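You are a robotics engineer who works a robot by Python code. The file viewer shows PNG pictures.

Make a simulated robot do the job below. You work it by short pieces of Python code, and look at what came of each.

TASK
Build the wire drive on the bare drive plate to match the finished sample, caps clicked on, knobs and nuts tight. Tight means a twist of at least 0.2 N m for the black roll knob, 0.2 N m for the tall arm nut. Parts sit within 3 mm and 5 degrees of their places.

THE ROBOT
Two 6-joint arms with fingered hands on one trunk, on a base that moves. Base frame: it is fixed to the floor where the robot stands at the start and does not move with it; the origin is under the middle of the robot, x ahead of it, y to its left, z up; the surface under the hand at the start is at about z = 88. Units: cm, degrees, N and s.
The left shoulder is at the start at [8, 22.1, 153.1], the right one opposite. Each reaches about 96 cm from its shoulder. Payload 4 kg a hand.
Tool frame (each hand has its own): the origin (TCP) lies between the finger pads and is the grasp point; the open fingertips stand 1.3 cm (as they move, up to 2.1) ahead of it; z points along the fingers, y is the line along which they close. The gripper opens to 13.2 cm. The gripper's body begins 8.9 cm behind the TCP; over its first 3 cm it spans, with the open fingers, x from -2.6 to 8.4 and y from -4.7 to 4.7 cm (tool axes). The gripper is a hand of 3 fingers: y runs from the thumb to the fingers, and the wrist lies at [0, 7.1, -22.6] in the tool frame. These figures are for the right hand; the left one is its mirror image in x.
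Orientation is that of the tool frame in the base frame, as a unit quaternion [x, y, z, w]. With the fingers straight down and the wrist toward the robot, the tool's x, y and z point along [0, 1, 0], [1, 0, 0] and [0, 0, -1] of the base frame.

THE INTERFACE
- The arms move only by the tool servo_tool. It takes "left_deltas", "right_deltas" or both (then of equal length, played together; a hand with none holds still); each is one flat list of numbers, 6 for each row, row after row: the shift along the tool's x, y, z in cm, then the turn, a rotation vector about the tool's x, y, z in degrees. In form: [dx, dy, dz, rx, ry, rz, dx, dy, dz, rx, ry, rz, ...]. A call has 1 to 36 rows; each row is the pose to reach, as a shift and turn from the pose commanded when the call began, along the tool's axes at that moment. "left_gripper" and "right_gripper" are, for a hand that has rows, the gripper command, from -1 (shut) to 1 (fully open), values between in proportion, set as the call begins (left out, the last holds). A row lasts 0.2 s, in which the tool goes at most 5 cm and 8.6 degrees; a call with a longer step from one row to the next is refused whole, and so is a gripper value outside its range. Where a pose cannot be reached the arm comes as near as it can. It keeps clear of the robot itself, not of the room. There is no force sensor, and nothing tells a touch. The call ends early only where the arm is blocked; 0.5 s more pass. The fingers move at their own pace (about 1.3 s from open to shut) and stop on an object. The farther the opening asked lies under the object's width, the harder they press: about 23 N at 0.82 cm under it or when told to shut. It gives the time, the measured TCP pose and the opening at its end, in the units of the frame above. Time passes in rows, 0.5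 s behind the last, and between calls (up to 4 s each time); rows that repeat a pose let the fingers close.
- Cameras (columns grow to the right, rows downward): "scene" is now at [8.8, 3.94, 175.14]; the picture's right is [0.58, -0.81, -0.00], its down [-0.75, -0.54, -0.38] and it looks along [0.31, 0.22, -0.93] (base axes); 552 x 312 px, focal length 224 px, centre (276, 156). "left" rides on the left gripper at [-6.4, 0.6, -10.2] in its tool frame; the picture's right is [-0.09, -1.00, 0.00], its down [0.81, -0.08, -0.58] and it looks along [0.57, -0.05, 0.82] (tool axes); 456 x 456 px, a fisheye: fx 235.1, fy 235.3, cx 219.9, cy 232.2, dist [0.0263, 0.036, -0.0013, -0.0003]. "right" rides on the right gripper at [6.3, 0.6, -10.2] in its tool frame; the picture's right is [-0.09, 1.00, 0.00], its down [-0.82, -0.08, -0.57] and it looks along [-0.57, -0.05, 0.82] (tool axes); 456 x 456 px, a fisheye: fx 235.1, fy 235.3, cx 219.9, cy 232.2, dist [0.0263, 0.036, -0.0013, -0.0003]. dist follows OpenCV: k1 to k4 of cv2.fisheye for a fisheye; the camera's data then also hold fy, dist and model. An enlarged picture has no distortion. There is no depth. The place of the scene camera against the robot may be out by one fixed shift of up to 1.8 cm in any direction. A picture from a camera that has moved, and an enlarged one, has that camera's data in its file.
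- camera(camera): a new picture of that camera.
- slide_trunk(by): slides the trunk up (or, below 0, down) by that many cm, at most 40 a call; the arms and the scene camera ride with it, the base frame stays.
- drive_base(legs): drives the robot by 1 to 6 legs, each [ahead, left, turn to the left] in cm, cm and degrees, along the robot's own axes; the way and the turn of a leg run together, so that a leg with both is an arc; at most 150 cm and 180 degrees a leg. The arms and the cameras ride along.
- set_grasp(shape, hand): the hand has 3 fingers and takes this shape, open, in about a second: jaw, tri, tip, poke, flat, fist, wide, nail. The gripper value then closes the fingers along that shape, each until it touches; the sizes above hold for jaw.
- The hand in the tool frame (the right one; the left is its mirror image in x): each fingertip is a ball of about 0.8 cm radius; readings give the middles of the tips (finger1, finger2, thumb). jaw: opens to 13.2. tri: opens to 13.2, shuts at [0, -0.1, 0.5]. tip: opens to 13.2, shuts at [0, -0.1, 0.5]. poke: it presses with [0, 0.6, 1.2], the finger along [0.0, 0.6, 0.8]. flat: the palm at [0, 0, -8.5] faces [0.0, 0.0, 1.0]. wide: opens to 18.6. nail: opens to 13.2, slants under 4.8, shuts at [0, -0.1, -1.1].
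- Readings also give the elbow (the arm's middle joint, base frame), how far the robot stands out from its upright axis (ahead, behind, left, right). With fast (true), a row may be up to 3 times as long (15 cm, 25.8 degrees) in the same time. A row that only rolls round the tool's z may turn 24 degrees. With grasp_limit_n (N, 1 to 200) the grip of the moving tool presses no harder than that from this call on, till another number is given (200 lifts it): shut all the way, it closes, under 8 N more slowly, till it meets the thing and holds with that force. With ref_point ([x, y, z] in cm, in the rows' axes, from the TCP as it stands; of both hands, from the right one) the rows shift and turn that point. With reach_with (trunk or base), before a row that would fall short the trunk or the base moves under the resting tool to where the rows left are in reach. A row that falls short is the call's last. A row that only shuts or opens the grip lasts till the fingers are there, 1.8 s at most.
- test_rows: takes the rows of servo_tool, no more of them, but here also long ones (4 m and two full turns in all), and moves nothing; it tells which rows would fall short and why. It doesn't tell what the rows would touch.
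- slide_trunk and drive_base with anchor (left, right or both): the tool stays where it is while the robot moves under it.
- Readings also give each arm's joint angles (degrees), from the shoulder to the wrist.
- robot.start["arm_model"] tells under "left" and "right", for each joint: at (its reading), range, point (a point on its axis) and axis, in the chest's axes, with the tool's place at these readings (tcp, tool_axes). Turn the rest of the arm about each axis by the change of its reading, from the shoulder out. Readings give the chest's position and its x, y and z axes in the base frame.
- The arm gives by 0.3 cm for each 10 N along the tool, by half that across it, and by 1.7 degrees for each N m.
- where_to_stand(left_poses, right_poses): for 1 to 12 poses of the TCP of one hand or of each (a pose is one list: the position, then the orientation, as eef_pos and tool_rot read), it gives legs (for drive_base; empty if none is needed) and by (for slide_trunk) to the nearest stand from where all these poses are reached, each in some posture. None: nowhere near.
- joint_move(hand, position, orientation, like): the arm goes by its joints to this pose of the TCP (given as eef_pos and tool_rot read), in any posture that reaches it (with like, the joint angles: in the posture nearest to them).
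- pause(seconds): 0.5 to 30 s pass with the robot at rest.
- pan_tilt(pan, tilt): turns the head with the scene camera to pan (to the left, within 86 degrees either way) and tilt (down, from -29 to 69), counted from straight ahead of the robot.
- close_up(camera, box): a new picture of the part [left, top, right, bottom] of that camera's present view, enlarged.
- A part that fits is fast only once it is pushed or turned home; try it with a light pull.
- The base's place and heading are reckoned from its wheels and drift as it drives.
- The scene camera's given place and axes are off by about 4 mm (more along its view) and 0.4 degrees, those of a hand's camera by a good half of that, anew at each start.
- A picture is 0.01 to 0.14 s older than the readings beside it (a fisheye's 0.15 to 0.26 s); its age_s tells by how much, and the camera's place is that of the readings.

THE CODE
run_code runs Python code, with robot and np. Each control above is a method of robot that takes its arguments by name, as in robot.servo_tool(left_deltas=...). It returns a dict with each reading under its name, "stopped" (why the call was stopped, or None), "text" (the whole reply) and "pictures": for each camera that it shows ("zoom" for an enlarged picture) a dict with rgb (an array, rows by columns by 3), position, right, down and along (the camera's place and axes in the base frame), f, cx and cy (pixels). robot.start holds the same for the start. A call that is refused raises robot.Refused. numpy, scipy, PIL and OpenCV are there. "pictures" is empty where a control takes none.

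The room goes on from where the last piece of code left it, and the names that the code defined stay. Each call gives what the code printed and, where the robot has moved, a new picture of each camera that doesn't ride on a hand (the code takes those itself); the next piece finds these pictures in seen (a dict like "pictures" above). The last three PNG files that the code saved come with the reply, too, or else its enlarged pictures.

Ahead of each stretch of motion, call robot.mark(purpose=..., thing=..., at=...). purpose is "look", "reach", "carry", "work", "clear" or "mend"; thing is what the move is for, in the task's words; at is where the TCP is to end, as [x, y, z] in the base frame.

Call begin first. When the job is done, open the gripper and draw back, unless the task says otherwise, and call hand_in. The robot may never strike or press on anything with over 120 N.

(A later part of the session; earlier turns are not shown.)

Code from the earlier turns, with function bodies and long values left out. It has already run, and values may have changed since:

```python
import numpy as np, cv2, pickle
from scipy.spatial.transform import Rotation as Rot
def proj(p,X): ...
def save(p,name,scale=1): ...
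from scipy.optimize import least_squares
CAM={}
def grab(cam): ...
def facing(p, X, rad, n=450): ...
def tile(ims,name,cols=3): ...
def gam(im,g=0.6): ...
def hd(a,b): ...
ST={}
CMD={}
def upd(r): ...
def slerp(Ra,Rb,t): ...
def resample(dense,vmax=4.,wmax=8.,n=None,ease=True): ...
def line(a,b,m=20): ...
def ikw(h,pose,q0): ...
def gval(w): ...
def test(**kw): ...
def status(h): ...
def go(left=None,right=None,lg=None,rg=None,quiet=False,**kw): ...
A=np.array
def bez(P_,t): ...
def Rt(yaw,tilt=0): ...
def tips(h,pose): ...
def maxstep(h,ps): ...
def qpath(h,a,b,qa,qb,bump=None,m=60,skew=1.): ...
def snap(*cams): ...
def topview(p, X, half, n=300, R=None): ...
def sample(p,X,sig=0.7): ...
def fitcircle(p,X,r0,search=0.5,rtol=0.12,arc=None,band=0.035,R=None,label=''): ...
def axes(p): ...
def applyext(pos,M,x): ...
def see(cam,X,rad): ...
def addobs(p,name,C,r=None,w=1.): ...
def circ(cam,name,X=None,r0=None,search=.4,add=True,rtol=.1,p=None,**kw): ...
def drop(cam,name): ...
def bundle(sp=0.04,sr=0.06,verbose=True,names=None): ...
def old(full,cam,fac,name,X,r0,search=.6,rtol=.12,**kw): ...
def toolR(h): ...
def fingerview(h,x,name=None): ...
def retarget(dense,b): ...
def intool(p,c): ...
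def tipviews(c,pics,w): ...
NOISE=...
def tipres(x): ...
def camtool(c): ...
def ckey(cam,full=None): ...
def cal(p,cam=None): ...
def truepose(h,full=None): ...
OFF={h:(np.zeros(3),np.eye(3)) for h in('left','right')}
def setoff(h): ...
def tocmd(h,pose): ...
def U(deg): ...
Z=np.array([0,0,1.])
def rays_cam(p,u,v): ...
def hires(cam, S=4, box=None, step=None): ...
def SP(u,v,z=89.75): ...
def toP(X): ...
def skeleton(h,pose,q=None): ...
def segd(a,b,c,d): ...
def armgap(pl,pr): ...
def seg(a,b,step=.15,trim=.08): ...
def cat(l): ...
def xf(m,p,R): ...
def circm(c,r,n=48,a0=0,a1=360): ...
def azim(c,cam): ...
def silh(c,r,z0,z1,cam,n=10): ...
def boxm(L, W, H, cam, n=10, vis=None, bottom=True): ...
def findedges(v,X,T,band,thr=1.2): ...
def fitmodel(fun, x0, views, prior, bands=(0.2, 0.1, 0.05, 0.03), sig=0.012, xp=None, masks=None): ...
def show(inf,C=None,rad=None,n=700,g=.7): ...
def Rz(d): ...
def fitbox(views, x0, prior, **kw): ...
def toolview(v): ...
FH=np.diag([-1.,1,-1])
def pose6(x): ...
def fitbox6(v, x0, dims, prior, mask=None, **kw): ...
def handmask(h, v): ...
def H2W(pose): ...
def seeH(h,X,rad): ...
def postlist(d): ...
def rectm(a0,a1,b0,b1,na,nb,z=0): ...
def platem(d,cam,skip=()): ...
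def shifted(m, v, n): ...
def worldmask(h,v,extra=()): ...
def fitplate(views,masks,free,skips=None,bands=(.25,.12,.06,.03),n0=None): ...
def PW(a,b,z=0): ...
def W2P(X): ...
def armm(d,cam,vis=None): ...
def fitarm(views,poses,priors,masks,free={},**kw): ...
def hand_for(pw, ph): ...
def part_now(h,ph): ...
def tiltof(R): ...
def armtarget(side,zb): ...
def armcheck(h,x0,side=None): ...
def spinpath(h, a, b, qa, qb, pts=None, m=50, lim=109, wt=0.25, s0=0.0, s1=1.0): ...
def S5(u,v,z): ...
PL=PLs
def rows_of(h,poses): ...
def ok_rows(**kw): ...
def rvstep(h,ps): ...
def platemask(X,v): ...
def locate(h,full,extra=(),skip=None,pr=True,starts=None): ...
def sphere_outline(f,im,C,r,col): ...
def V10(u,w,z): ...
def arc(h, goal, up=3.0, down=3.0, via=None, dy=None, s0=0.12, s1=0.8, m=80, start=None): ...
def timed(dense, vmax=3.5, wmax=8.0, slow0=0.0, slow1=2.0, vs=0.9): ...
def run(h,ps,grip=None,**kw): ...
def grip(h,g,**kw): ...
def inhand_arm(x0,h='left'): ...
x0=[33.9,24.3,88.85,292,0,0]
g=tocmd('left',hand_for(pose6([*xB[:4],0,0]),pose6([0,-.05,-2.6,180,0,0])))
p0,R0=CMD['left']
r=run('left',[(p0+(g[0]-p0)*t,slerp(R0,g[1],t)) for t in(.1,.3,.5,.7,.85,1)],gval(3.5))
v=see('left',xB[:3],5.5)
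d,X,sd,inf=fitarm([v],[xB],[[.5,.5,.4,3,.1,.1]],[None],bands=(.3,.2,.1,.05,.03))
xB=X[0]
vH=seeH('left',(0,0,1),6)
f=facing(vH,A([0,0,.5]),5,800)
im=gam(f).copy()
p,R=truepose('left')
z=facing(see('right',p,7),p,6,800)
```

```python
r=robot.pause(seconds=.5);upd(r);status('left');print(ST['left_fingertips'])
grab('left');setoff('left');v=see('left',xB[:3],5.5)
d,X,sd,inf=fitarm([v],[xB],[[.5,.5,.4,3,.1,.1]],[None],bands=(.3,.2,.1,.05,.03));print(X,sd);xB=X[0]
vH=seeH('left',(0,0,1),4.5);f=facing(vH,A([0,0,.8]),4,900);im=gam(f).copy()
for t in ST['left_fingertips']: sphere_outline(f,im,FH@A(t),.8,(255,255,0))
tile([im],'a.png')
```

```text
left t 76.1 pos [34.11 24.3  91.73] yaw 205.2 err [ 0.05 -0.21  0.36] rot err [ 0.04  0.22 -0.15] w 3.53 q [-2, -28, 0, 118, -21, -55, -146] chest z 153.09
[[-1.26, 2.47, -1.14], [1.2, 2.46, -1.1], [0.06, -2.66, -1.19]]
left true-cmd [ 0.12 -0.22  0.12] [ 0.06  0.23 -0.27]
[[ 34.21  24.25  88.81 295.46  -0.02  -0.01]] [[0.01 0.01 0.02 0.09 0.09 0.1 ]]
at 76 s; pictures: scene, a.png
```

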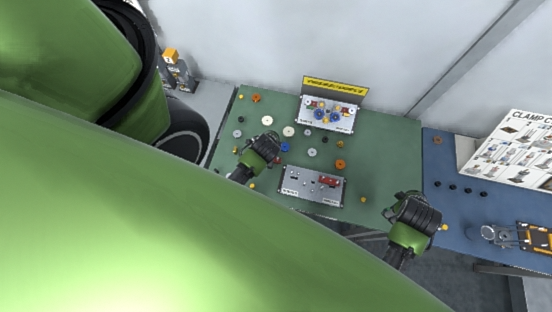

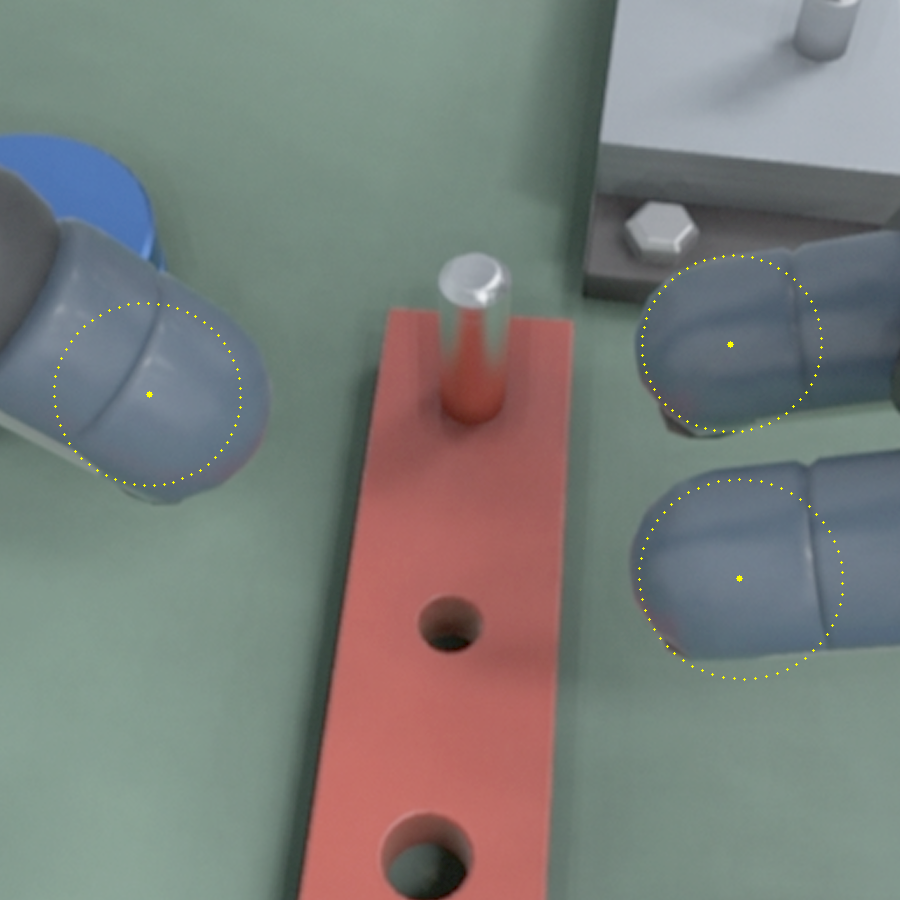

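```python
g=tocmd('left',hand_for(pose6([*xB[:4],0,0]),pose6([0,0,1.3,180,0,0])));print(g[0])
robot.mark(purpose='mend',thing='second red arm',at=list(np.round(g[0],1)))
r=run('left',timed(line(CMD['left'],g),slow1=.6,vs=.4)+[g])
def nailview():
    vH=seeH('left',(0,0,1),4.5);f=facing(vH,A([0,0,.8]),3.6,700);im=gam(f).copy()
    for t in ST['left_fingertips']: sphere_outline(f,im,FH@A(t),.8,(255,255,0))
    return im
xa,ia=inhand_arm([0,0,1.2,180,0,0]);setoff('left');tile([nailview(),show(ia,n=700)],'a.png')
```

```text
[34.08 24.47 87.39]
left t 77.9 pos [34.11 24.26 87.77] yaw 205.7 err [ 0.03 -0.21  0.38] rot err [ 0.29 -0.05  0.01] w 3.59 q [-3, -27, 0, 111, -24, -49, -141] chest z 153.1
   rows 6 tips [[-1.26, 2.47, -1.14], [1.2, 2.46, -1.1], [-0.03, -2.6, -1.32]]
in hand [  0.06   0.02   1.12 179.76   0.54   0.14]
left true-cmd [ 0.21 -0.21  0.31] [ 0.2  -0.15 -0.12]
at 78 s; pictures: scene, a.png
```

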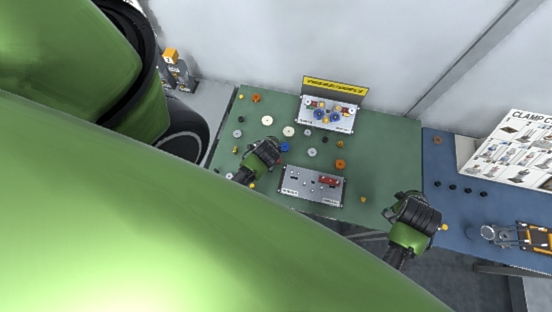

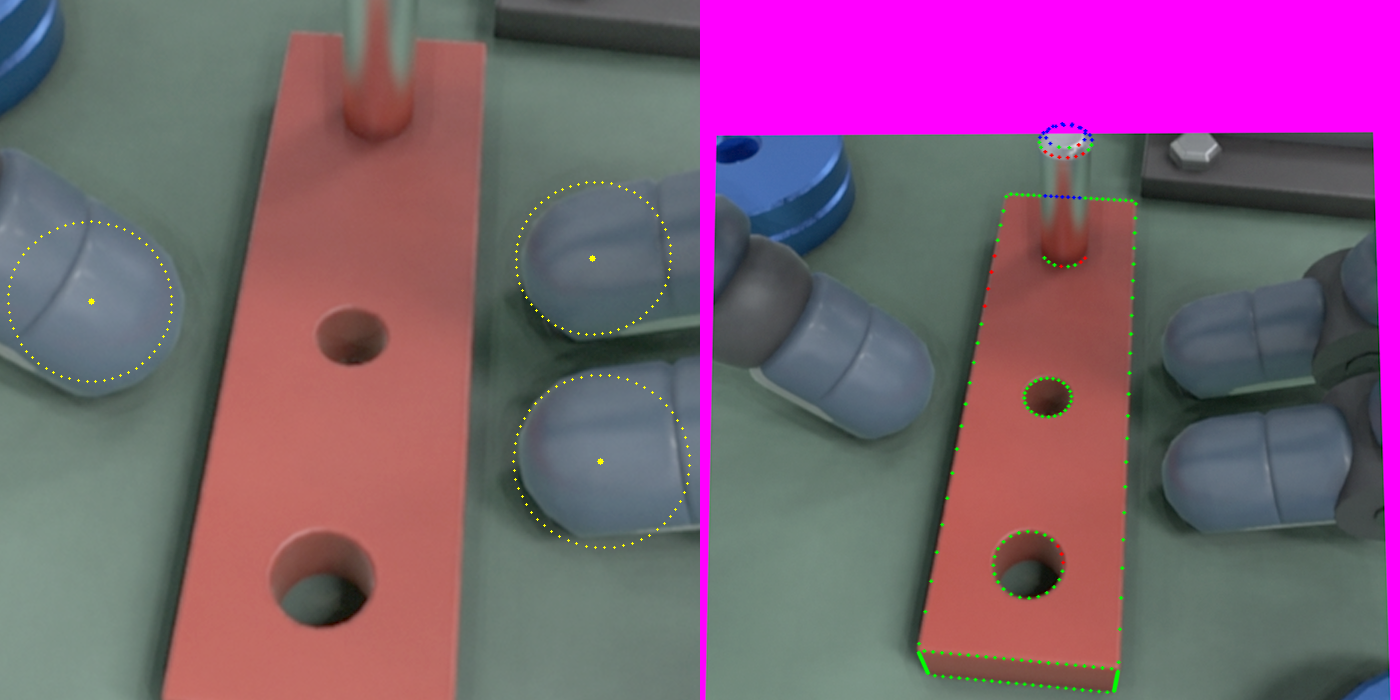

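```python
p0,R0=CMD['left'];u=(p0+Z*.1,R0)
r=go(left=[u,u,u,u],lg=-1,grasp_limit_n=5);print(ST['left_fingertips'])
xa,ia=inhand_arm(xa);im1=nailview()
tile([im1,show(ia,n=700)],'a.png')
```

```text
left t 79.1 pos [34.19 24.21 87.78] yaw 205.8 err [ 0.11 -0.26  0.29] rot err [0.19 0.01 0.1 ] w 2.27 q [-3, -27, 0, 111, -24, -49, -142] chest z 153.09
[[-1.21, 1.77, -1.03], [1.23, 1.83, -1.04], [0.0, -2.03, -1.34]]
in hand [  0.07  -0.1    1.09 179.94   1.4    0.15]
at 79 s; pictures: scene, a.png
```

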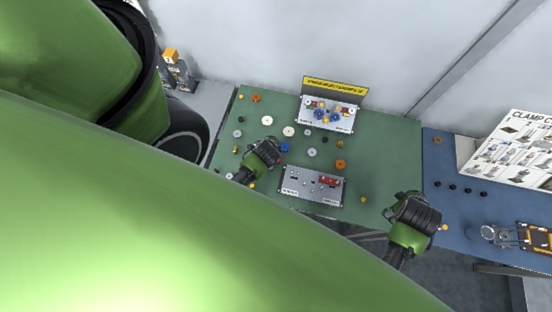

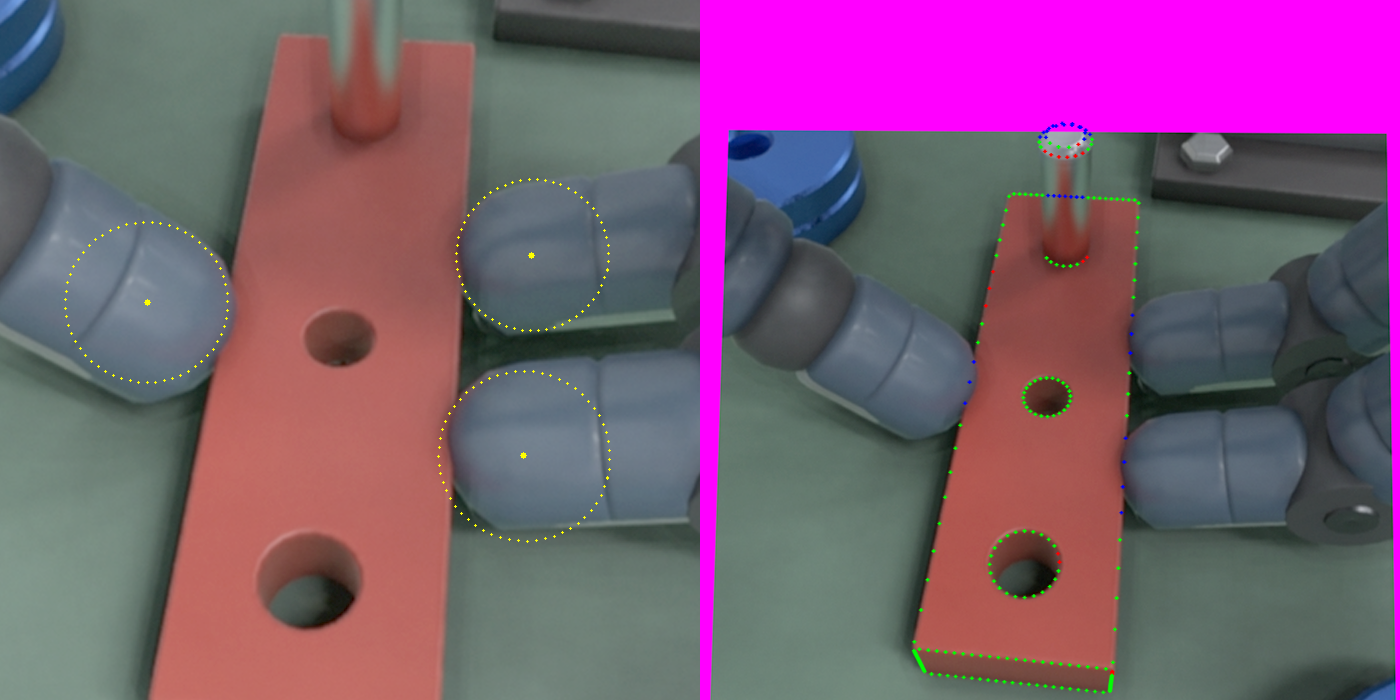

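```python
p0,R0=CMD['left']
robot.mark(purpose='carry',thing='second red arm',at=[35.1,11.5,89.6])
r=run('left',[(p0+Z*z,R0) for z in(.2,.5,.9,1.2,1.25,1.25)])
xa,ia=inhand_arm(xa);im1=nailview()
tile([im1,show(ia,n=700)],'a.png')
```

```text
left t 80.5 pos [33.96 24.22 88.9 ] yaw 205.7 err [-0.12 -0.25  0.16] rot err [0.15 0.17 0.01] w 2.21 q [-3, -28, 0, 113, -23, -51, -142] chest z 153.09
   rows 6 tips [[-1.21, 1.77, -1.03], [1.23, 1.83, -1.04], [0.05, -2.06, -1.21]]
in hand [  0.09  -0.07   1.13 180.1    1.83  -0.41]
at 80 s; pictures: scene, a.png
```

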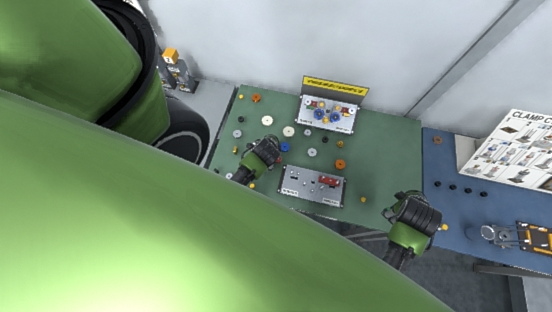

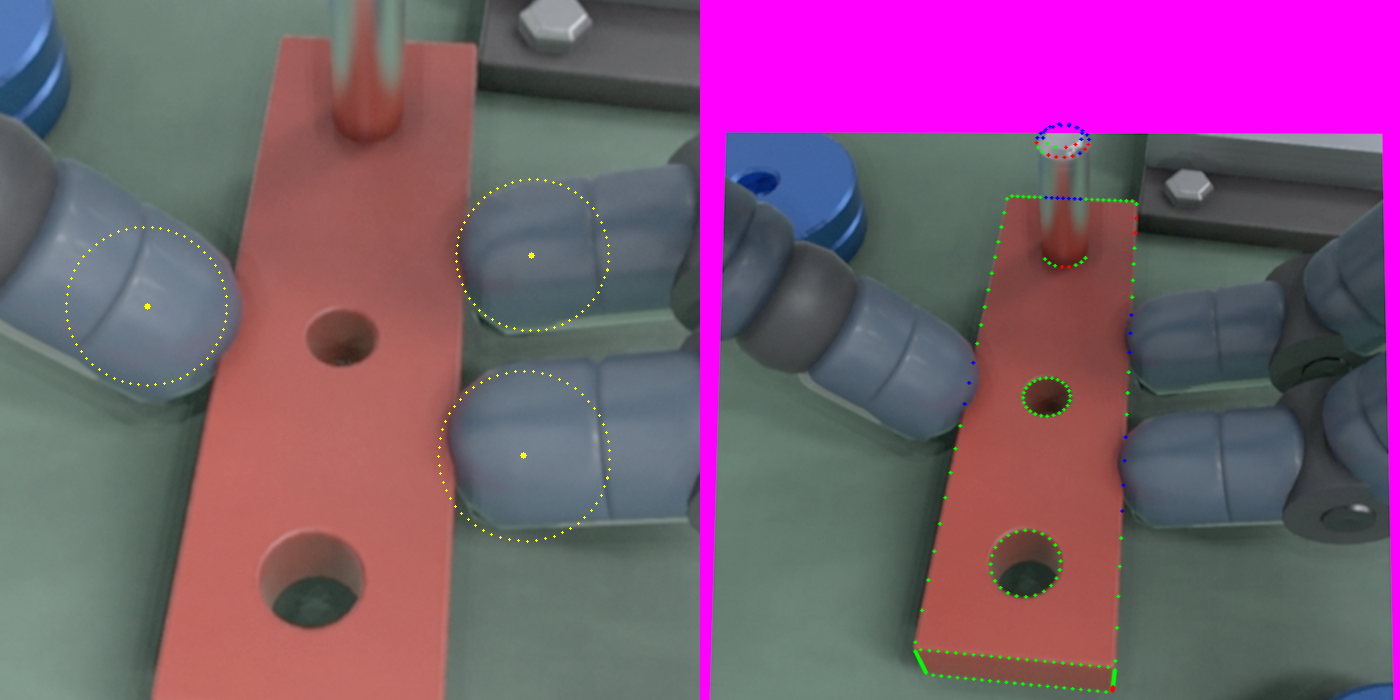

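```python
def settle(ps):
    # ends the rows softly so that the pictures are of the hand at rest
    a,b=ps[-2],ps[-1];return ps[:-1]+[(a[0]+(b[0]-a[0])*.8,slerp(a[1],b[1],.8)),b,b]
OFF['left']=(A([0,-.12,.25]),Rot.from_rotvec(np.radians([0,.3,-.1])).as_matrix())
hv=tocmd('left',hand_for(armtarget(-1,3.25),pose6(xa)));p0=CMD['left'][0]
ps=settle(timed(arc('left',hv,up=0,down=0,via=[A([p0[0],p0[1]-1,hv[0][2]+.6])]),vmax=2.5,slow1=0,vs=.9));print(len(ps))
r=run('left',ps)
```

```text
10
left t 82.9 pos [35.16 11.28 92.66] yaw 202.0 err [ 0.02 -0.19  0.19] rot err [0.16 0.17 0.26] w 2.21 q [-35, -22, 0, 115, -36, -71, -118] chest z 153.09
   rows 10 tips [[-1.21, 1.77, -1.03], [1.23, 1.83, -1.04], [0.05, -2.06, -1.21]]
at 83 s; pictures: scene
```

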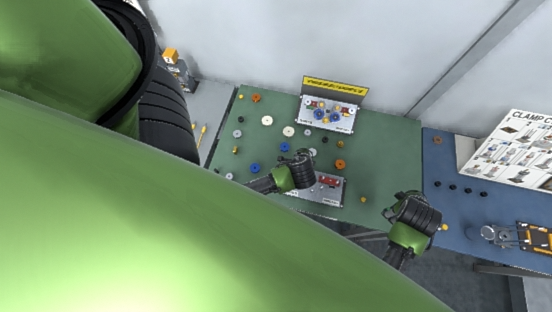

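```python
lib14=open('lib14.py').read().replace("k=np.array([t[0],s*(4.6+.3*abs(t[1])),4.1])","k=np.array([t[0],s*(4.6+.3*abs(t[1])+(1.1 if t[2]>.5 else 0)),4.1+(.4 if t[2]>.5 else 0)])")
open('lib14.py','w').write(lib14);exec(lib14)
ARMBOX=[((-4.7,-1.4,0),(4.0,1.3,1.3)),((-3.6,-.6,1),(-2.5,.5,3.7))]
HL11,xa,phA,i,ia=armcheck('left',xa)
tile([show(i,n=750),show(ia,n=750)],'a.png',2)
```

```text
left cam err [-0.16  0.02  0.15  0.07  0.07  0.05] sd [0.02 0.01 0.01 0.05 0.06 0.02] n 258 234 inl 0.82
left true-cmd [ 0.06 -0.23  0.29] [0.3  0.15 0.15]
in hand [  0.08  -0.07   1.14 180.11   2.62  -0.73]
h1 [-6.27  1.86  4.3 ] h2 [-8.87  1.84  4.32] tilt [0.3  0.71]
at 83 s; pictures: a.png
```

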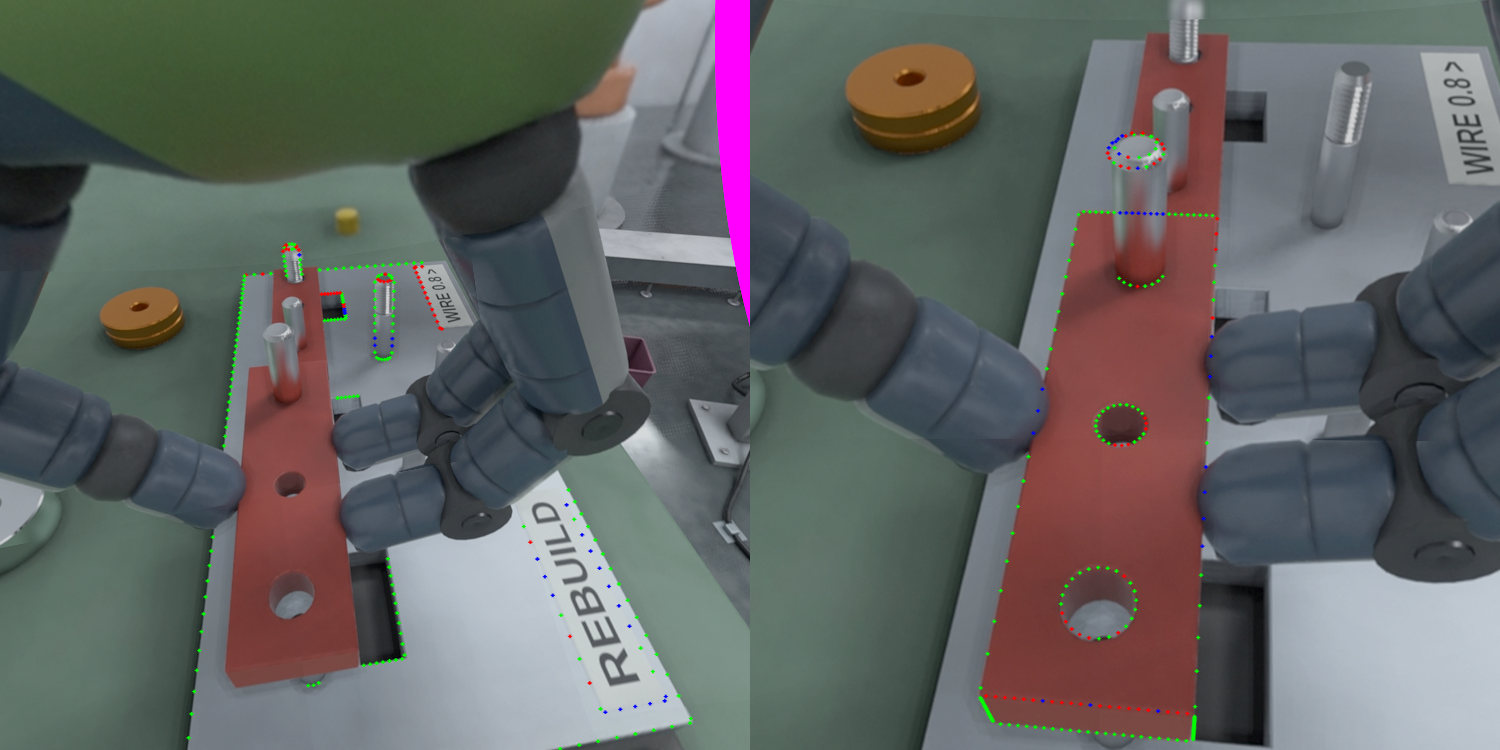

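```python
t0=tocmd('left',hand_for(armtarget(-1,3.15),phA));t1=tocmd('left',hand_for(armtarget(-1,-.02),phA))
r=run('left',[t0]+settle(resample(line(t0,t1),vmax=.4,ease=False)))
```

```text
left t 85.6 pos [35.09 11.43 89.43] yaw 201.5 err [-0.02 -0.15  0.28] rot err [ 0.18 -0.17 -0.05] w 0.88 q [-34, -22, 0, 110, -38, -65, -114] chest z 153.1
   rows 11 tips [[-1.23, 1.27, -1.06], [1.09, 1.26, -1.13], [0.0, -1.41, -1.28]]
at 86 s; pictures: scene
```

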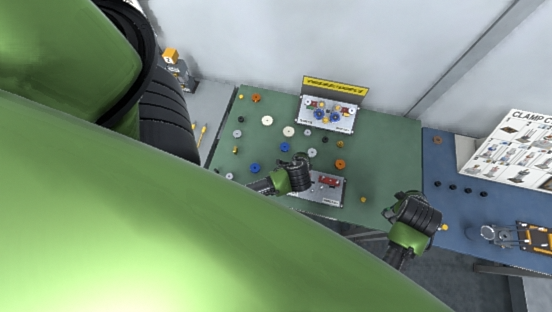

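```python
HL12,xa,phA,i,ia=armcheck('left',xa)
tile([show(i,n=750),show(ia,n=750)],'a.png',2)
```

```text
left cam err [-0.1   0.08  0.07  0.01  0.11 -0.05] sd [0.01 0.01 0.01 0.05 0.06 0.03] n 303 266 inl 0.72
left true-cmd [-0.06 -0.01  0.24] [ 0.06 -0.05 -0.1 ]
in hand [  0.09   0.02   1.19 180.83   5.79  -0.8 ]
h1 [-6.66  1.73  0.97] h2 [-9.26  1.71  0.97] tilt [-1.33  2.78]
at 86 s; pictures: a.png
```

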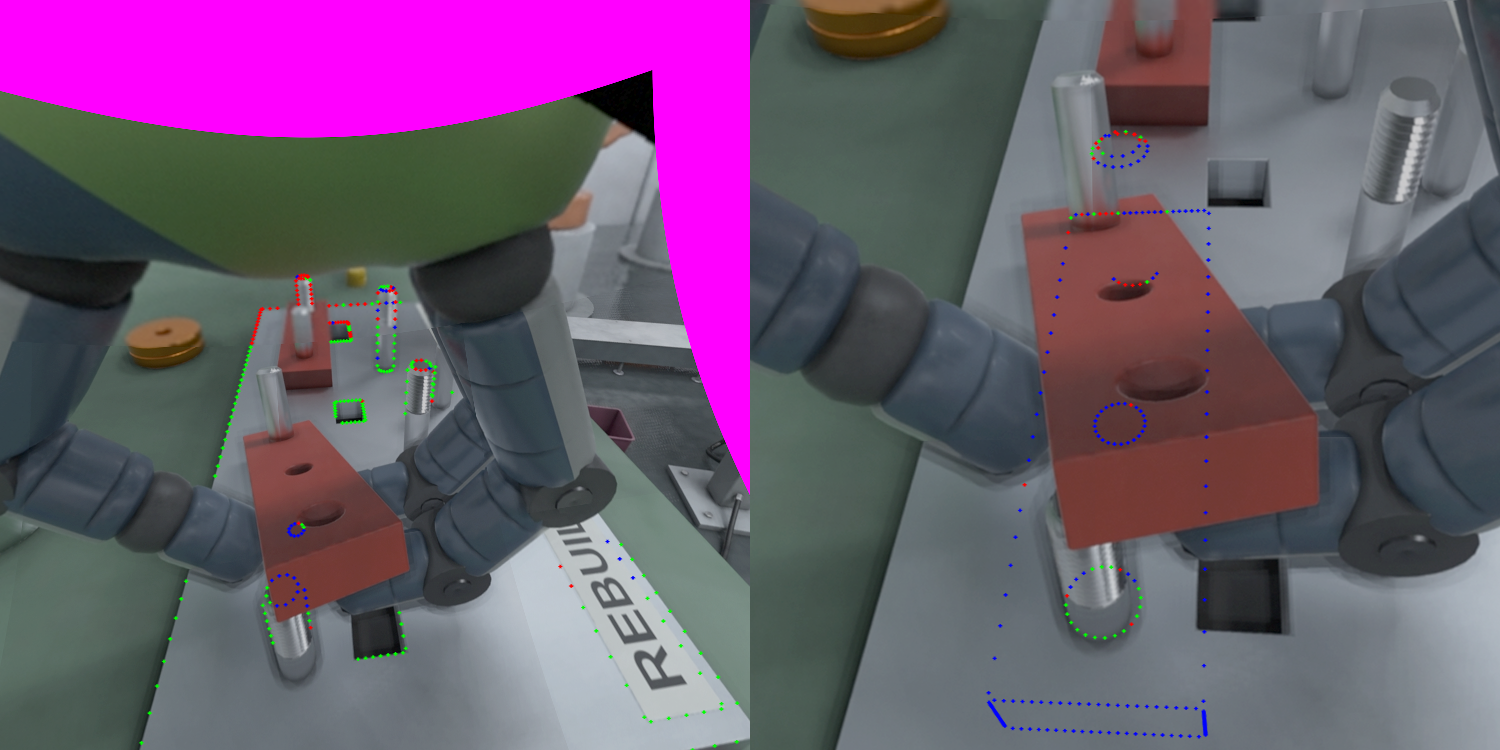

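```python
f12=facing(toolview(HL12),(ia['X'].max(0)+ia['X'].min(0))/2,np.linalg.norm(ia['X']-(ia['X'].max(0)+ia['X'].min(0))/2,axis=1).max()*1.05+.2,750)
uv=A([[1057,458],[1315,412],[1153,196],[1021,213],[1071,549],[1319,504],[1160,381],[1125,290],[1079,79]],float)-[750,0]
M=A([[-3.79,-1.19,0],[-3.79,1.19,0],[4.5,1.19,0],[4.5,-1.19,0],[-3.79,-1.19,-1],[-3.79,1.19,-1],[-2.6,0,0],[0,0,0],[3.11,0,2.37]])*[1,-1,1]
s=least_squares(lambda x:(proj(f12,M@pose6(x)[1].T+pose6(x)[0])-uv).ravel(),[0,0,2.5,180,0,-20]);print(s.x,np.abs(s.fun).max())
vH=toolview(HL12);d,X,sd,inf=fitarm([vH],[s.x],[[.5,.5,.3,3,5,5]],[None],bands=(.1,.05,.03));print(X)
p,R=part_now('left',pose6(X[0]))
for n,c in dict(h2_bottom=(-2.6,0,-1),h1_bottom=(0,0,-1),e1=(4.5,1.19,-1),e2=(4.5,-1.19,-1),s1=(-3.79,1.19,-1),s2=(-3.79,-1.19,-1)).items(): print(n,W2P(p+R@A(c)))
print('stud top in arm frame',R.T@(PW(-9,1.85,2.82)-p))
pt,Rt_=truepose('left')
for t in ST['left_fingertips']: print('tip',W2P(pt+Rt_@A(t)),R.T@(pt+Rt_@A(t)-p))
grab('right');z=facing(see('right',PW(-6,1.85,2),6),PW(-6,1.85,2),5,750)
tile([show(inf[0],n=750),gam(z)],'a.png')
```

```text
[ -0.88   0.01   2.77 194.78   8.56 -24.1 ] 3.5715492653104093
[[ -0.8    0.     2.88 194.82   8.98 -23.9 ]]
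h2_bottom [-8.49  0.94  2.81]
h1_bottom [-6.19  1.55  1.77]
e1 [-2.51  3.76 -0.04]
e2 [-1.9   1.47 -0.04]
s1 [-9.85  1.81  3.29]
s2 [-9.23 -0.49  3.3 ]
stud top in arm frame [-2.84  1.01 -1.1 ]
tip [-7.81  0.49  0.77] [-1.28 -0.6  -2.66]
tip [-5.49  0.48  0.88] [ 0.72 -1.21 -1.66]
tip [-6.56  3.15  1.14] [ 0.3   1.64 -1.56]
at 86 s; pictures: a.png
```

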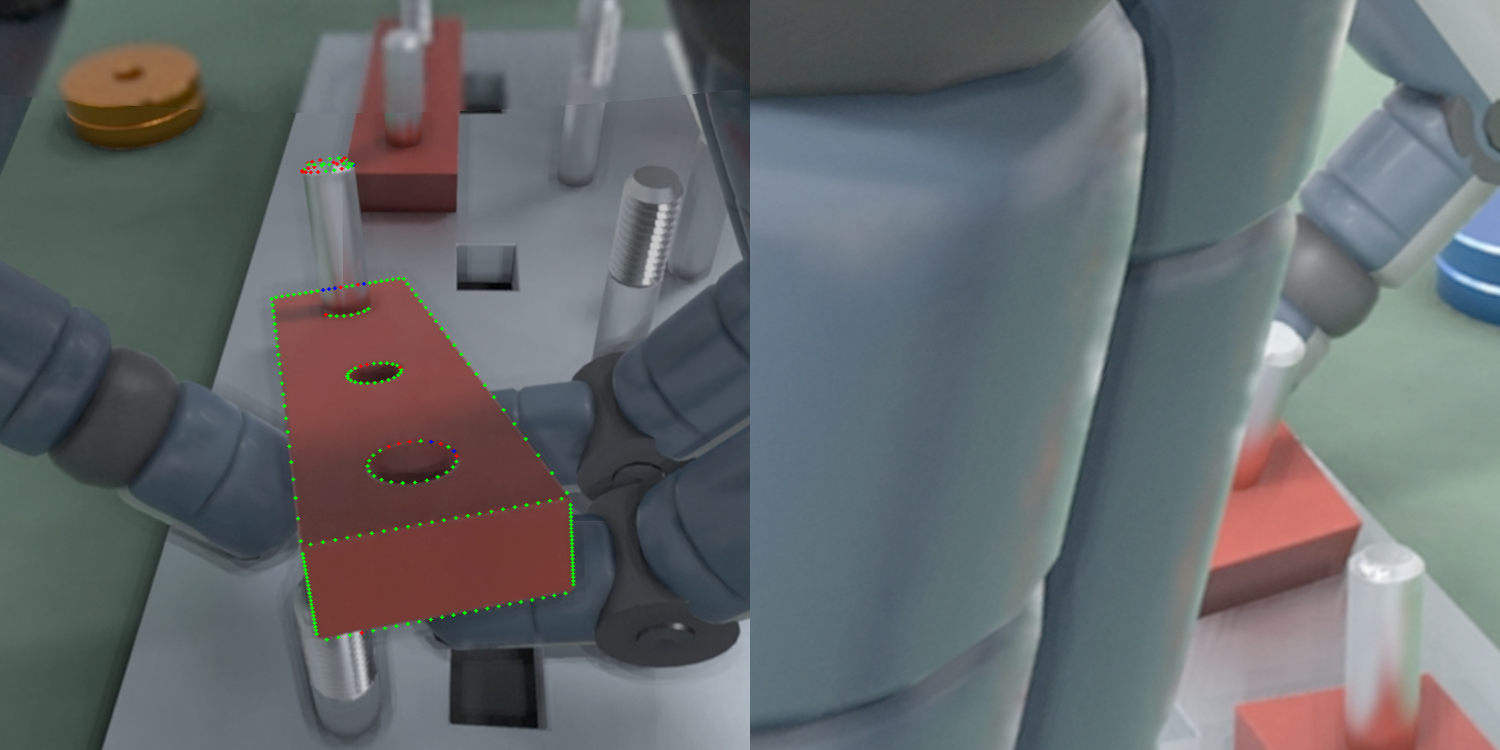

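```python
xa=X[0];p0,R0=CMD['left'];eb=U(PL['th']+90)
robot.mark(purpose='mend',thing='second red arm',at=list(np.round(p0+Z*1.3,1)))
u=(p0+Z*.12,R0)
r=go(left=[u,u,u],lg=gval(3.7));print(ST['left_fingertips'])
```

```text
left t 87.2 pos [35.08 11.45 89.47] yaw 201.5 err [-0.03 -0.13  0.2 ] rot err [ 0.09 -0.1  -0.05] w 3.65 q [-34, -22, 0, 110, -38, -65, -114] chest z 153.09
[[-1.18, 2.58, -1.05], [1.17, 2.63, -1.07], [-0.04, -2.78, -1.17]]
at 87 s; pictures: scene
```

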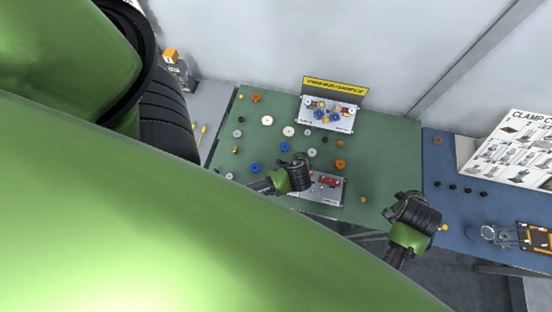

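```python
ARMBOX=[((-5.5,-2,0),(3.5,2,4.5))]
HL13=hires('left');i=locate('left',HL13,ARMBOX);setoff('left');vH=toolview(HL13)
d,X,sd,inf=fitarm([vH],[xa],[[.5,.5,.3,3,5,5]],[handmask('left',vH)],bands=(.3,.2,.1,.05,.03));print(X)
tile([show(i,n=750),show(inf[0],n=750)],'a.png')
```

```text
left cam err [-0.07  0.08  0.13 -0.02 -0.04  0.02] sd [0.02 0.01 0.02 0.07 0.07 0.03] n 201 184 inl 0.71
left true-cmd [0.   0.01 0.23] [ 0.03 -0.08 -0.02]
[[ -0.85   0.05   2.92 192.31   4.36 -25.33]]
at 87 s; pictures: a.png
```

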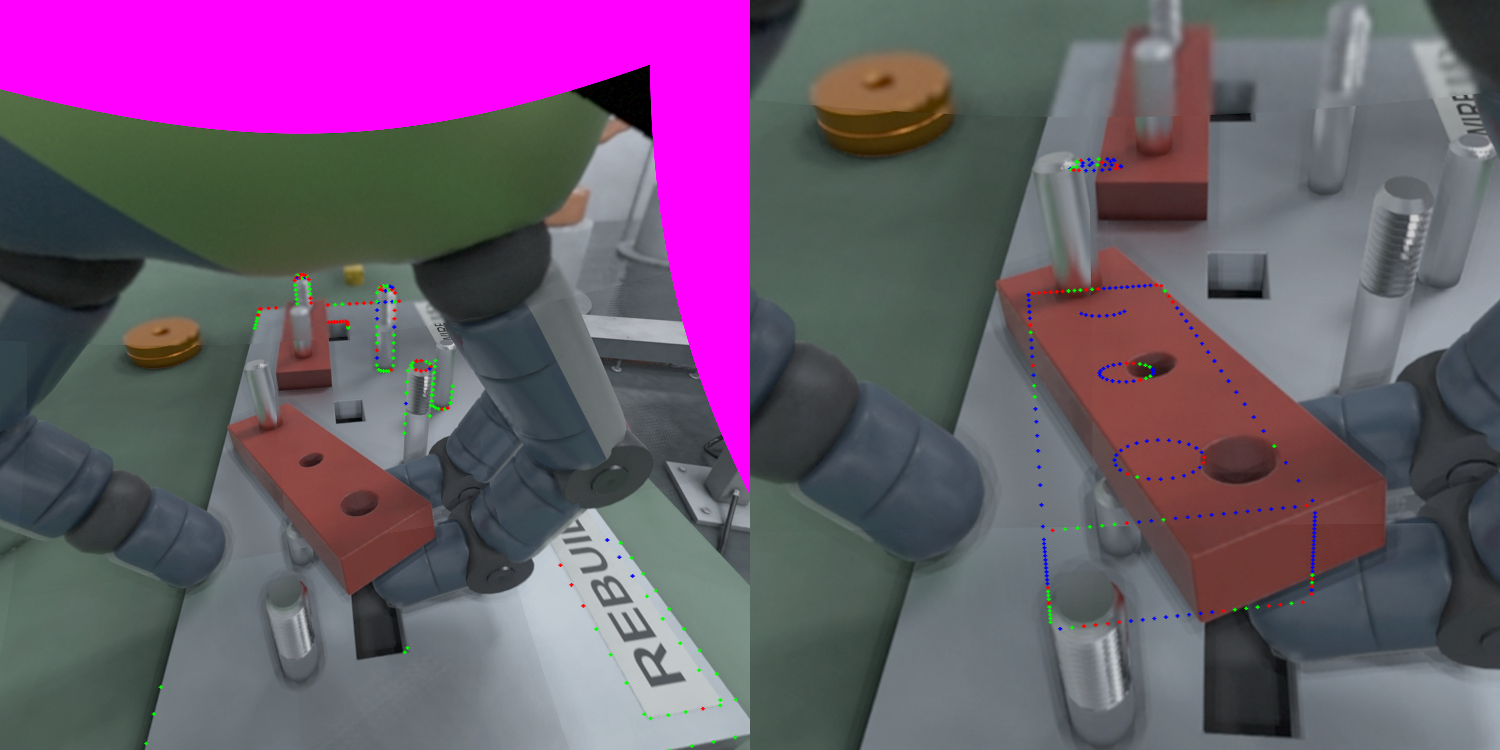

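```python
def manualarm(inf0,uvs,Ms,x0,n=750):
    Xx=inf0['X'];C=(Xx.max(0)+Xx.min(0))/2;f=facing(inf0['v'],C,np.linalg.norm(Xx-C,axis=1).max()*1.05+.2,n)
    s=least_squares(lambda x:(proj(f,A(Ms,float)@pose6(x)[1].T+pose6(x)[0])-A(uvs,float)).ravel(),x0);print(s.x,np.abs(s.fun).max());return s.x
x1=manualarm(inf[0],A([[1197,558],[1386,480],[1113,249],[997,283],[1204,622],[1240,459],[1152,365],[1056,161]])-[750,0],
  [[-3.79,1.19,0],[-3.79,-1.19,0],[4.5,-1.19,0],[4.5,1.19,0],[-3.79,1.19,-1],[-2.6,0,0],[0,0,0],[3.11,0,2.37]],[-1,0,2.3,210,10,-15])
d,X,sd,inf=fitarm([vH],[x1],[[.5,.5,.3,3,5,5]],[None],bands=(.1,.05,.03));print(X);xa=X[0]
def armreport(xa):
    p,R=part_now('left',pose6(xa))
    for n,c in dict(h2_bottom=(-2.6,0,-1),h1_bottom=(0,0,-1),e1=(4.5,1.19,-1),e2=(4.5,-1.19,-1),s1=(-3.79,1.19,-1),s2=(-3.79,-1.19,-1)).items(): print(n,W2P(p+R@A(c)))
    print('pin top in arm frame',R.T@(PW(-6.4,1.85,1.12)-p),'post',R.T@(PW(-3.3,-2.02,1)-p),'heading',hd(p,p+R[:,0])-PL['th'])
    pt,Rt_=truepose('left')
    for t in ST['left_fingertips']: print('tip',W2P(pt+Rt_@A(t)),R.T@(pt+Rt_@A(t)-p))
    return p,R
p,R=armreport(xa);tile([show(inf[0],n=750)],'a.png')
```

```text
[ -1.92   0.35   1.96 208.21   9.19 -13.34] 2.0494864214152244
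[[ -1.79   0.32   2.14 207.66   9.76 -13.61]]
h2_bottom [-7.25  0.15  1.73]
h1_bottom [-5.01  1.32  1.08]
e1 [-1.7   4.39 -0.04]
e2 [-0.6   2.28 -0.03]
s1 [-8.82  0.67  2.02]
s2 [-7.72 -1.43  2.03]
pin top in arm frame [-0.96  1.11 -1.2 ] post [-0.   -3.75 -1.11] heading 27.566407096179432
tip [-7.75 -0.75  0.8 ] [-3.21 -0.56 -2.11]
tip [-5.41 -0.82  0.87] [-1.24 -1.71 -1.55]
tip [-6.59  4.59  1.2 ] [ 0.08  3.63 -0.83]
at 87 s; pictures: a.png
```

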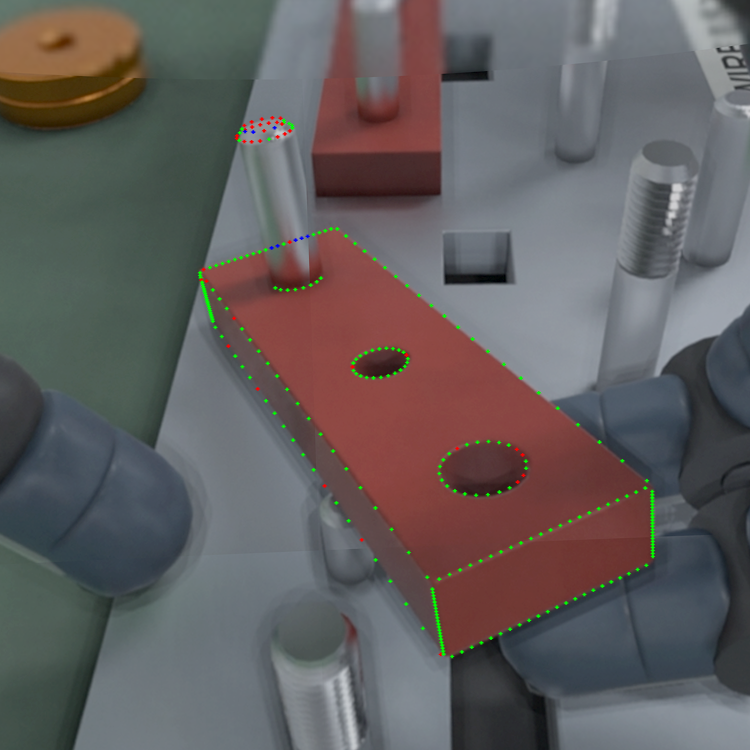

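```python
p0,R0=CMD['left']
g=(p0+eb*1.6+Z*.55,R0)
r=go(left=[(p0+eb*1.0+Z*.4,R0),g,g,g],lg=gval(6.2));print(ST['left_fingertips'])
grab('left');NOISE.pop(ckey('left'),None)
v=see('left',PW(-5,1.3,1.5),7);f=facing(v,PW(-5,1.3,1.5),6,800);tile([gam(f)],'a.png')
```

```text
left t 88.6 pos [36.79 12.02 90.54] yaw 201.1 err [ 0.2  -0.15  0.72] rot err [-0.37  0.63 -0.48] w 6.29 q [-30, -21, 0, 111, -35, -65, -120] chest z 153.1
[[-1.23, 3.97, 0.05], [1.26, 3.98, -0.13], [0.06, -4.04, -0.32]]
at 89 s; pictures: scene, a.png
```

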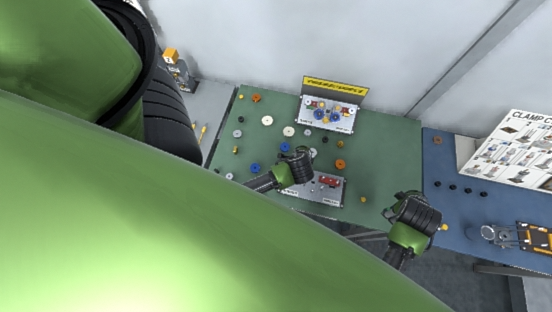

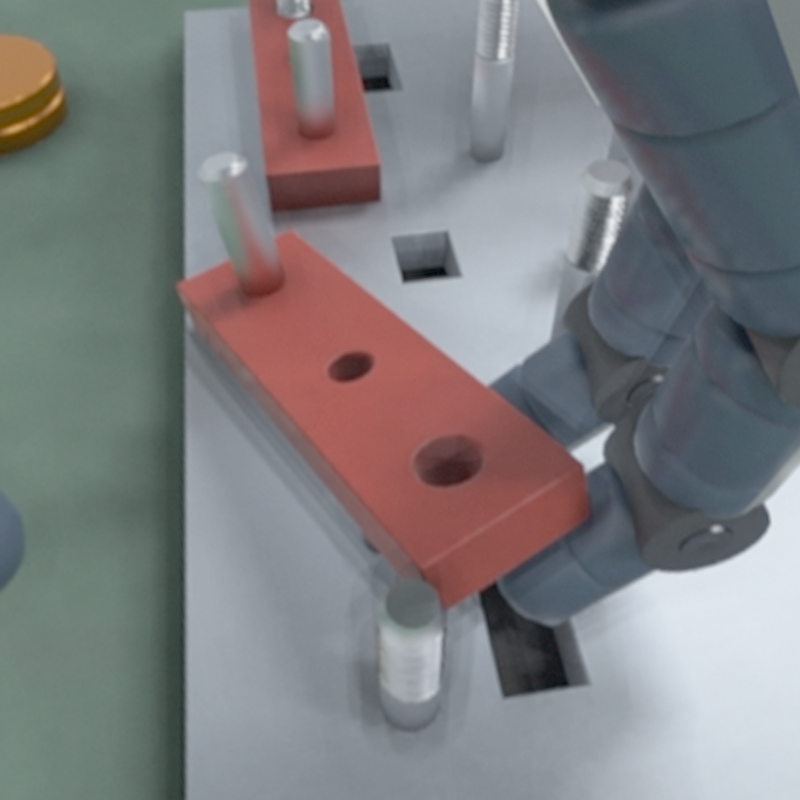

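```python
def manualW(f,uvs,Ms,x0):
    s=least_squares(lambda x:(proj(f,A(Ms,float)@pose6(x)[1].T+pose6(x)[0])-A(uvs,float)).ravel(),x0);print(s.x,np.abs(s.fun).max());return s.x
ARMM=[[-3.79,1.19,0],[-3.79,-1.19,0],[4.5,-1.19,0],[4.5,1.19,0],[-2.6,0,0],[0,0,0],[3.11,0,2.37]]
def toH(h,x):
    p,R=H2W(truepose(h));pw,Rw=pose6(x);ph=R.T@(pw-p);Rh=R.T@Rw
    s=least_squares(lambda y:np.r_[(pose6([0,0,0,*y])[1]-Rh).ravel()],[np.degrees(np.arctan2(Rh[1,0],Rh[0,0])),0,0]);return np.r_[ph,s.x]
x1=manualW(f,[[421,570],[584,464],[291,231],[178,285],[448,460],[350,366],[224,165]],ARMM,[*PW(-5,1.5,2),320,0,0]);x1=toH('left',x1)
HL14=hires('left');i=locate('left',HL14,[((-5.5,-4,-1),(3.5,4,3.5))]);setoff('left');vH=toolview(HL14)
d,X,sd,inf=fitarm([vH],[x1],[[.5,.5,.3,3,5,5]],[None],bands=(.15,.1,.05,.03));print(X);xa=X[0]
p,R=armreport(xa);tile([show(i,n=600),show(inf[0],n=600)],'a.png')
```

```text
[ 35.91   9.82  91.48 315.1    5.5   12.95] 2.3495384972834756
left cam err [0.02 0.04 0.07 0.   0.01 0.  ] sd [0.03 0.01 0.02 0.08 0.09 0.04] n 133 127 inl 0.73
left true-cmd [0.15 0.03 0.85] [-0.35  0.6  -0.41]
[[  -1.84    1.53    1.   -155.85   12.83  -10.67]]
h2_bottom [-7.2   0.86  1.67]
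h1_bottom [-4.87  1.84  1.08]
e1 [-1.31  4.62 -0.06]
e2 [-0.34  2.46  0.19]
s1 [-8.76  1.49  1.82]
s2 [-7.78 -0.67  2.06]
pin top in arm frame [-1.38  0.63 -1.22] post [-0.03 -4.13 -1.54] heading 22.841754426237003
tip [-7.78 -0.34  0.86] [-3.39 -0.76 -2.11]
tip [-5.29 -0.38  1.09] [-1.22 -1.84 -1.48]
tip [-6.41  7.64  1.53] [0.71 5.84 0.25]
at 89 s; pictures: a.png
```

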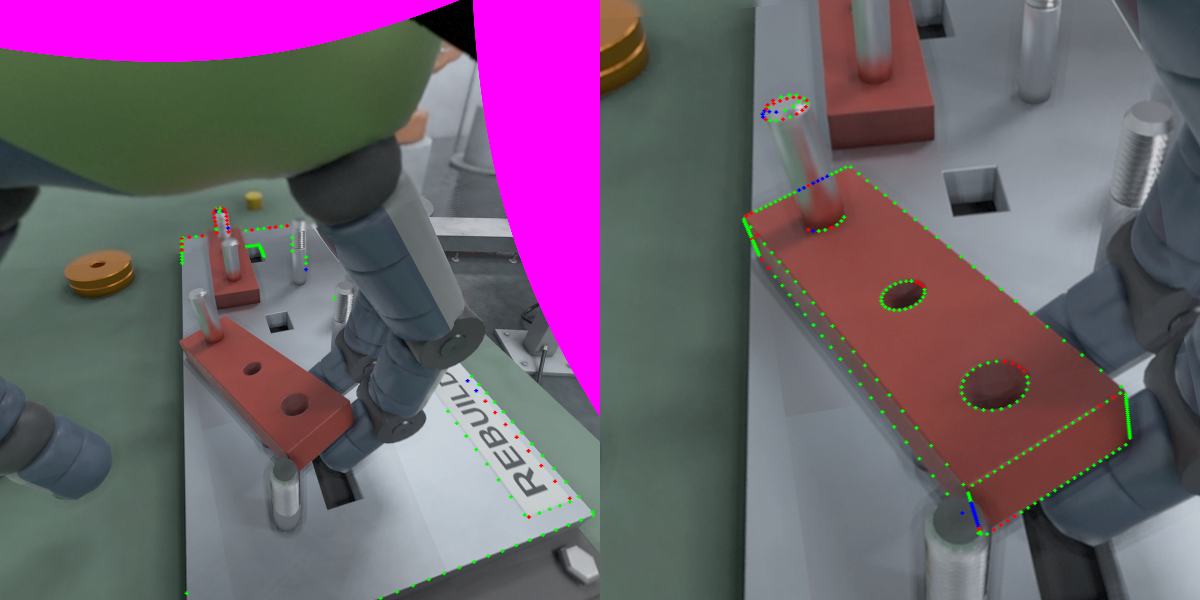

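```python
p0,R0=CMD['left']
g=(p0+eb*.55+Z*.95,R0)
r=go(left=[(p0+eb*.5+Z*.6,R0),g,g,g],lg=gval(8.8));print(ST['left_fingertips'])
grab('left');v=see('left',PW(-5,1.3,1.5),7);f=facing(v,PW(-5,1.3,1.5),6,800);tile([gam(f)],'a.png')
```

```text
left t 90.1 pos [37.64 12.23 91.3 ] yaw 201.1 err [ 0.54 -0.15  0.53] rot err [-0.02  0.12 -0.47] w 8.8 q [-29, -20, 0, 111, -34, -65, -122] chest z 153.02
[[-1.16, 4.87, 0.56], [1.23, 5.3, 0.5], [0.01, -5.28, 0.36]]
at 90 s; pictures: scene, a.png
```

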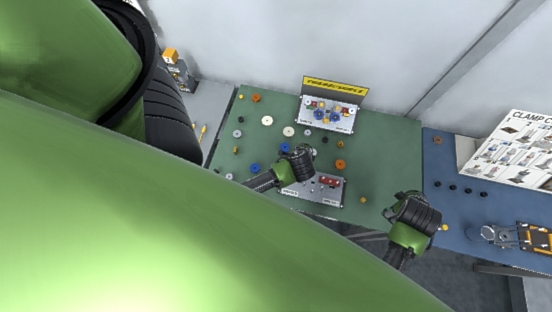

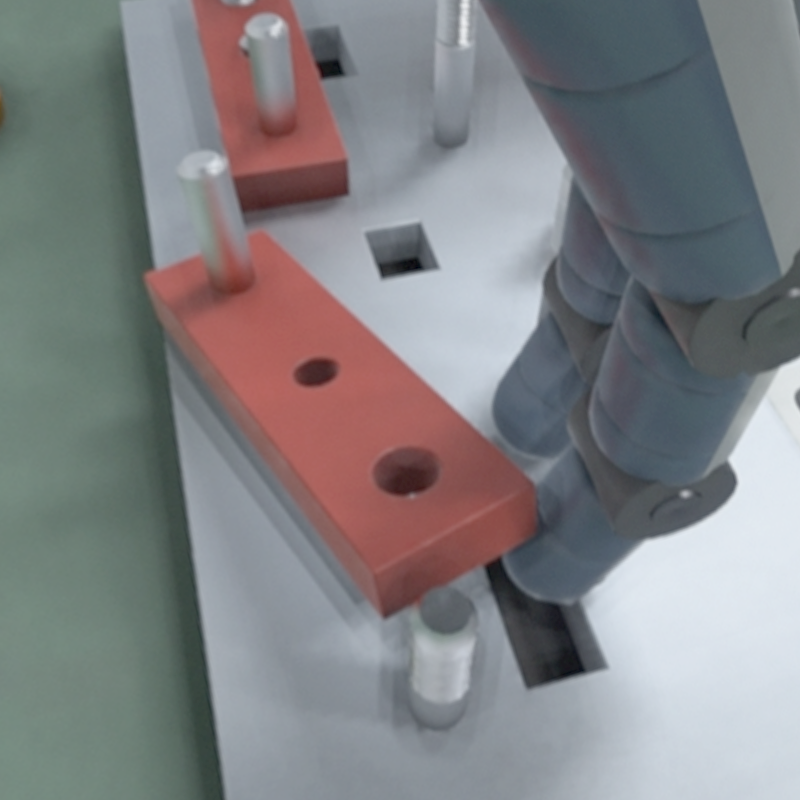

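```python
x1=manualW(f,[[372,572],[534,482],[262,230],[145,274],[406,471],[316,371],[203,162]],ARMM,[*PW(-5,1.5,2),320,0,0]);x1=toH('left',x1)
HL15=hires('left');i=locate('left',HL15,[((-5.5,-4,-1.5),(3.5,4,3))]);vH=toolview(HL15)
d,X,sd,inf=fitarm([vH],[x1],[[.5,.5,.3,3,5,5]],[None],bands=(.15,.1,.05,.03));print(X);xa=X[0]
p,R=armreport(xa);tile([show(i,n=600),show(inf[0],n=600)],'a.png')
```

```text
[ 36.47   9.67  91.21 309.18   9.34   7.2 ] 2.2685174114701283
left cam err [ 0.01  0.04  0.14 -0.08  0.01 -0.01] sd [0.03 0.02 0.03 0.09 0.1  0.04] n 148 134 inl 0.78
[[  -2.04    1.97    0.09 -162.06    6.36  -12.51]]
h2_bottom [-7.    1.64  1.46]
h1_bottom [-4.57  2.41  0.92]
e1 [-0.73  4.86 -0.03]
e2 [-0.02  2.59 -0.02]
s1 [-8.47  2.43  1.7 ]
s2 [-7.75  0.16  1.71]
pin top in arm frame [-1.91  0.02 -1.2 ] post [-0.12 -4.6  -0.96] heading 17.39905616211547
tip [-7.6  -0.36  1.06] [-3.66 -1.73 -1.64]
tip [-5.22 -0.82  1.15] [-1.59 -2.89 -1.12]
tip [-6.31  9.76  1.71] [ 0.36  7.53 -0.08]
at 90 s; pictures: a.png
```

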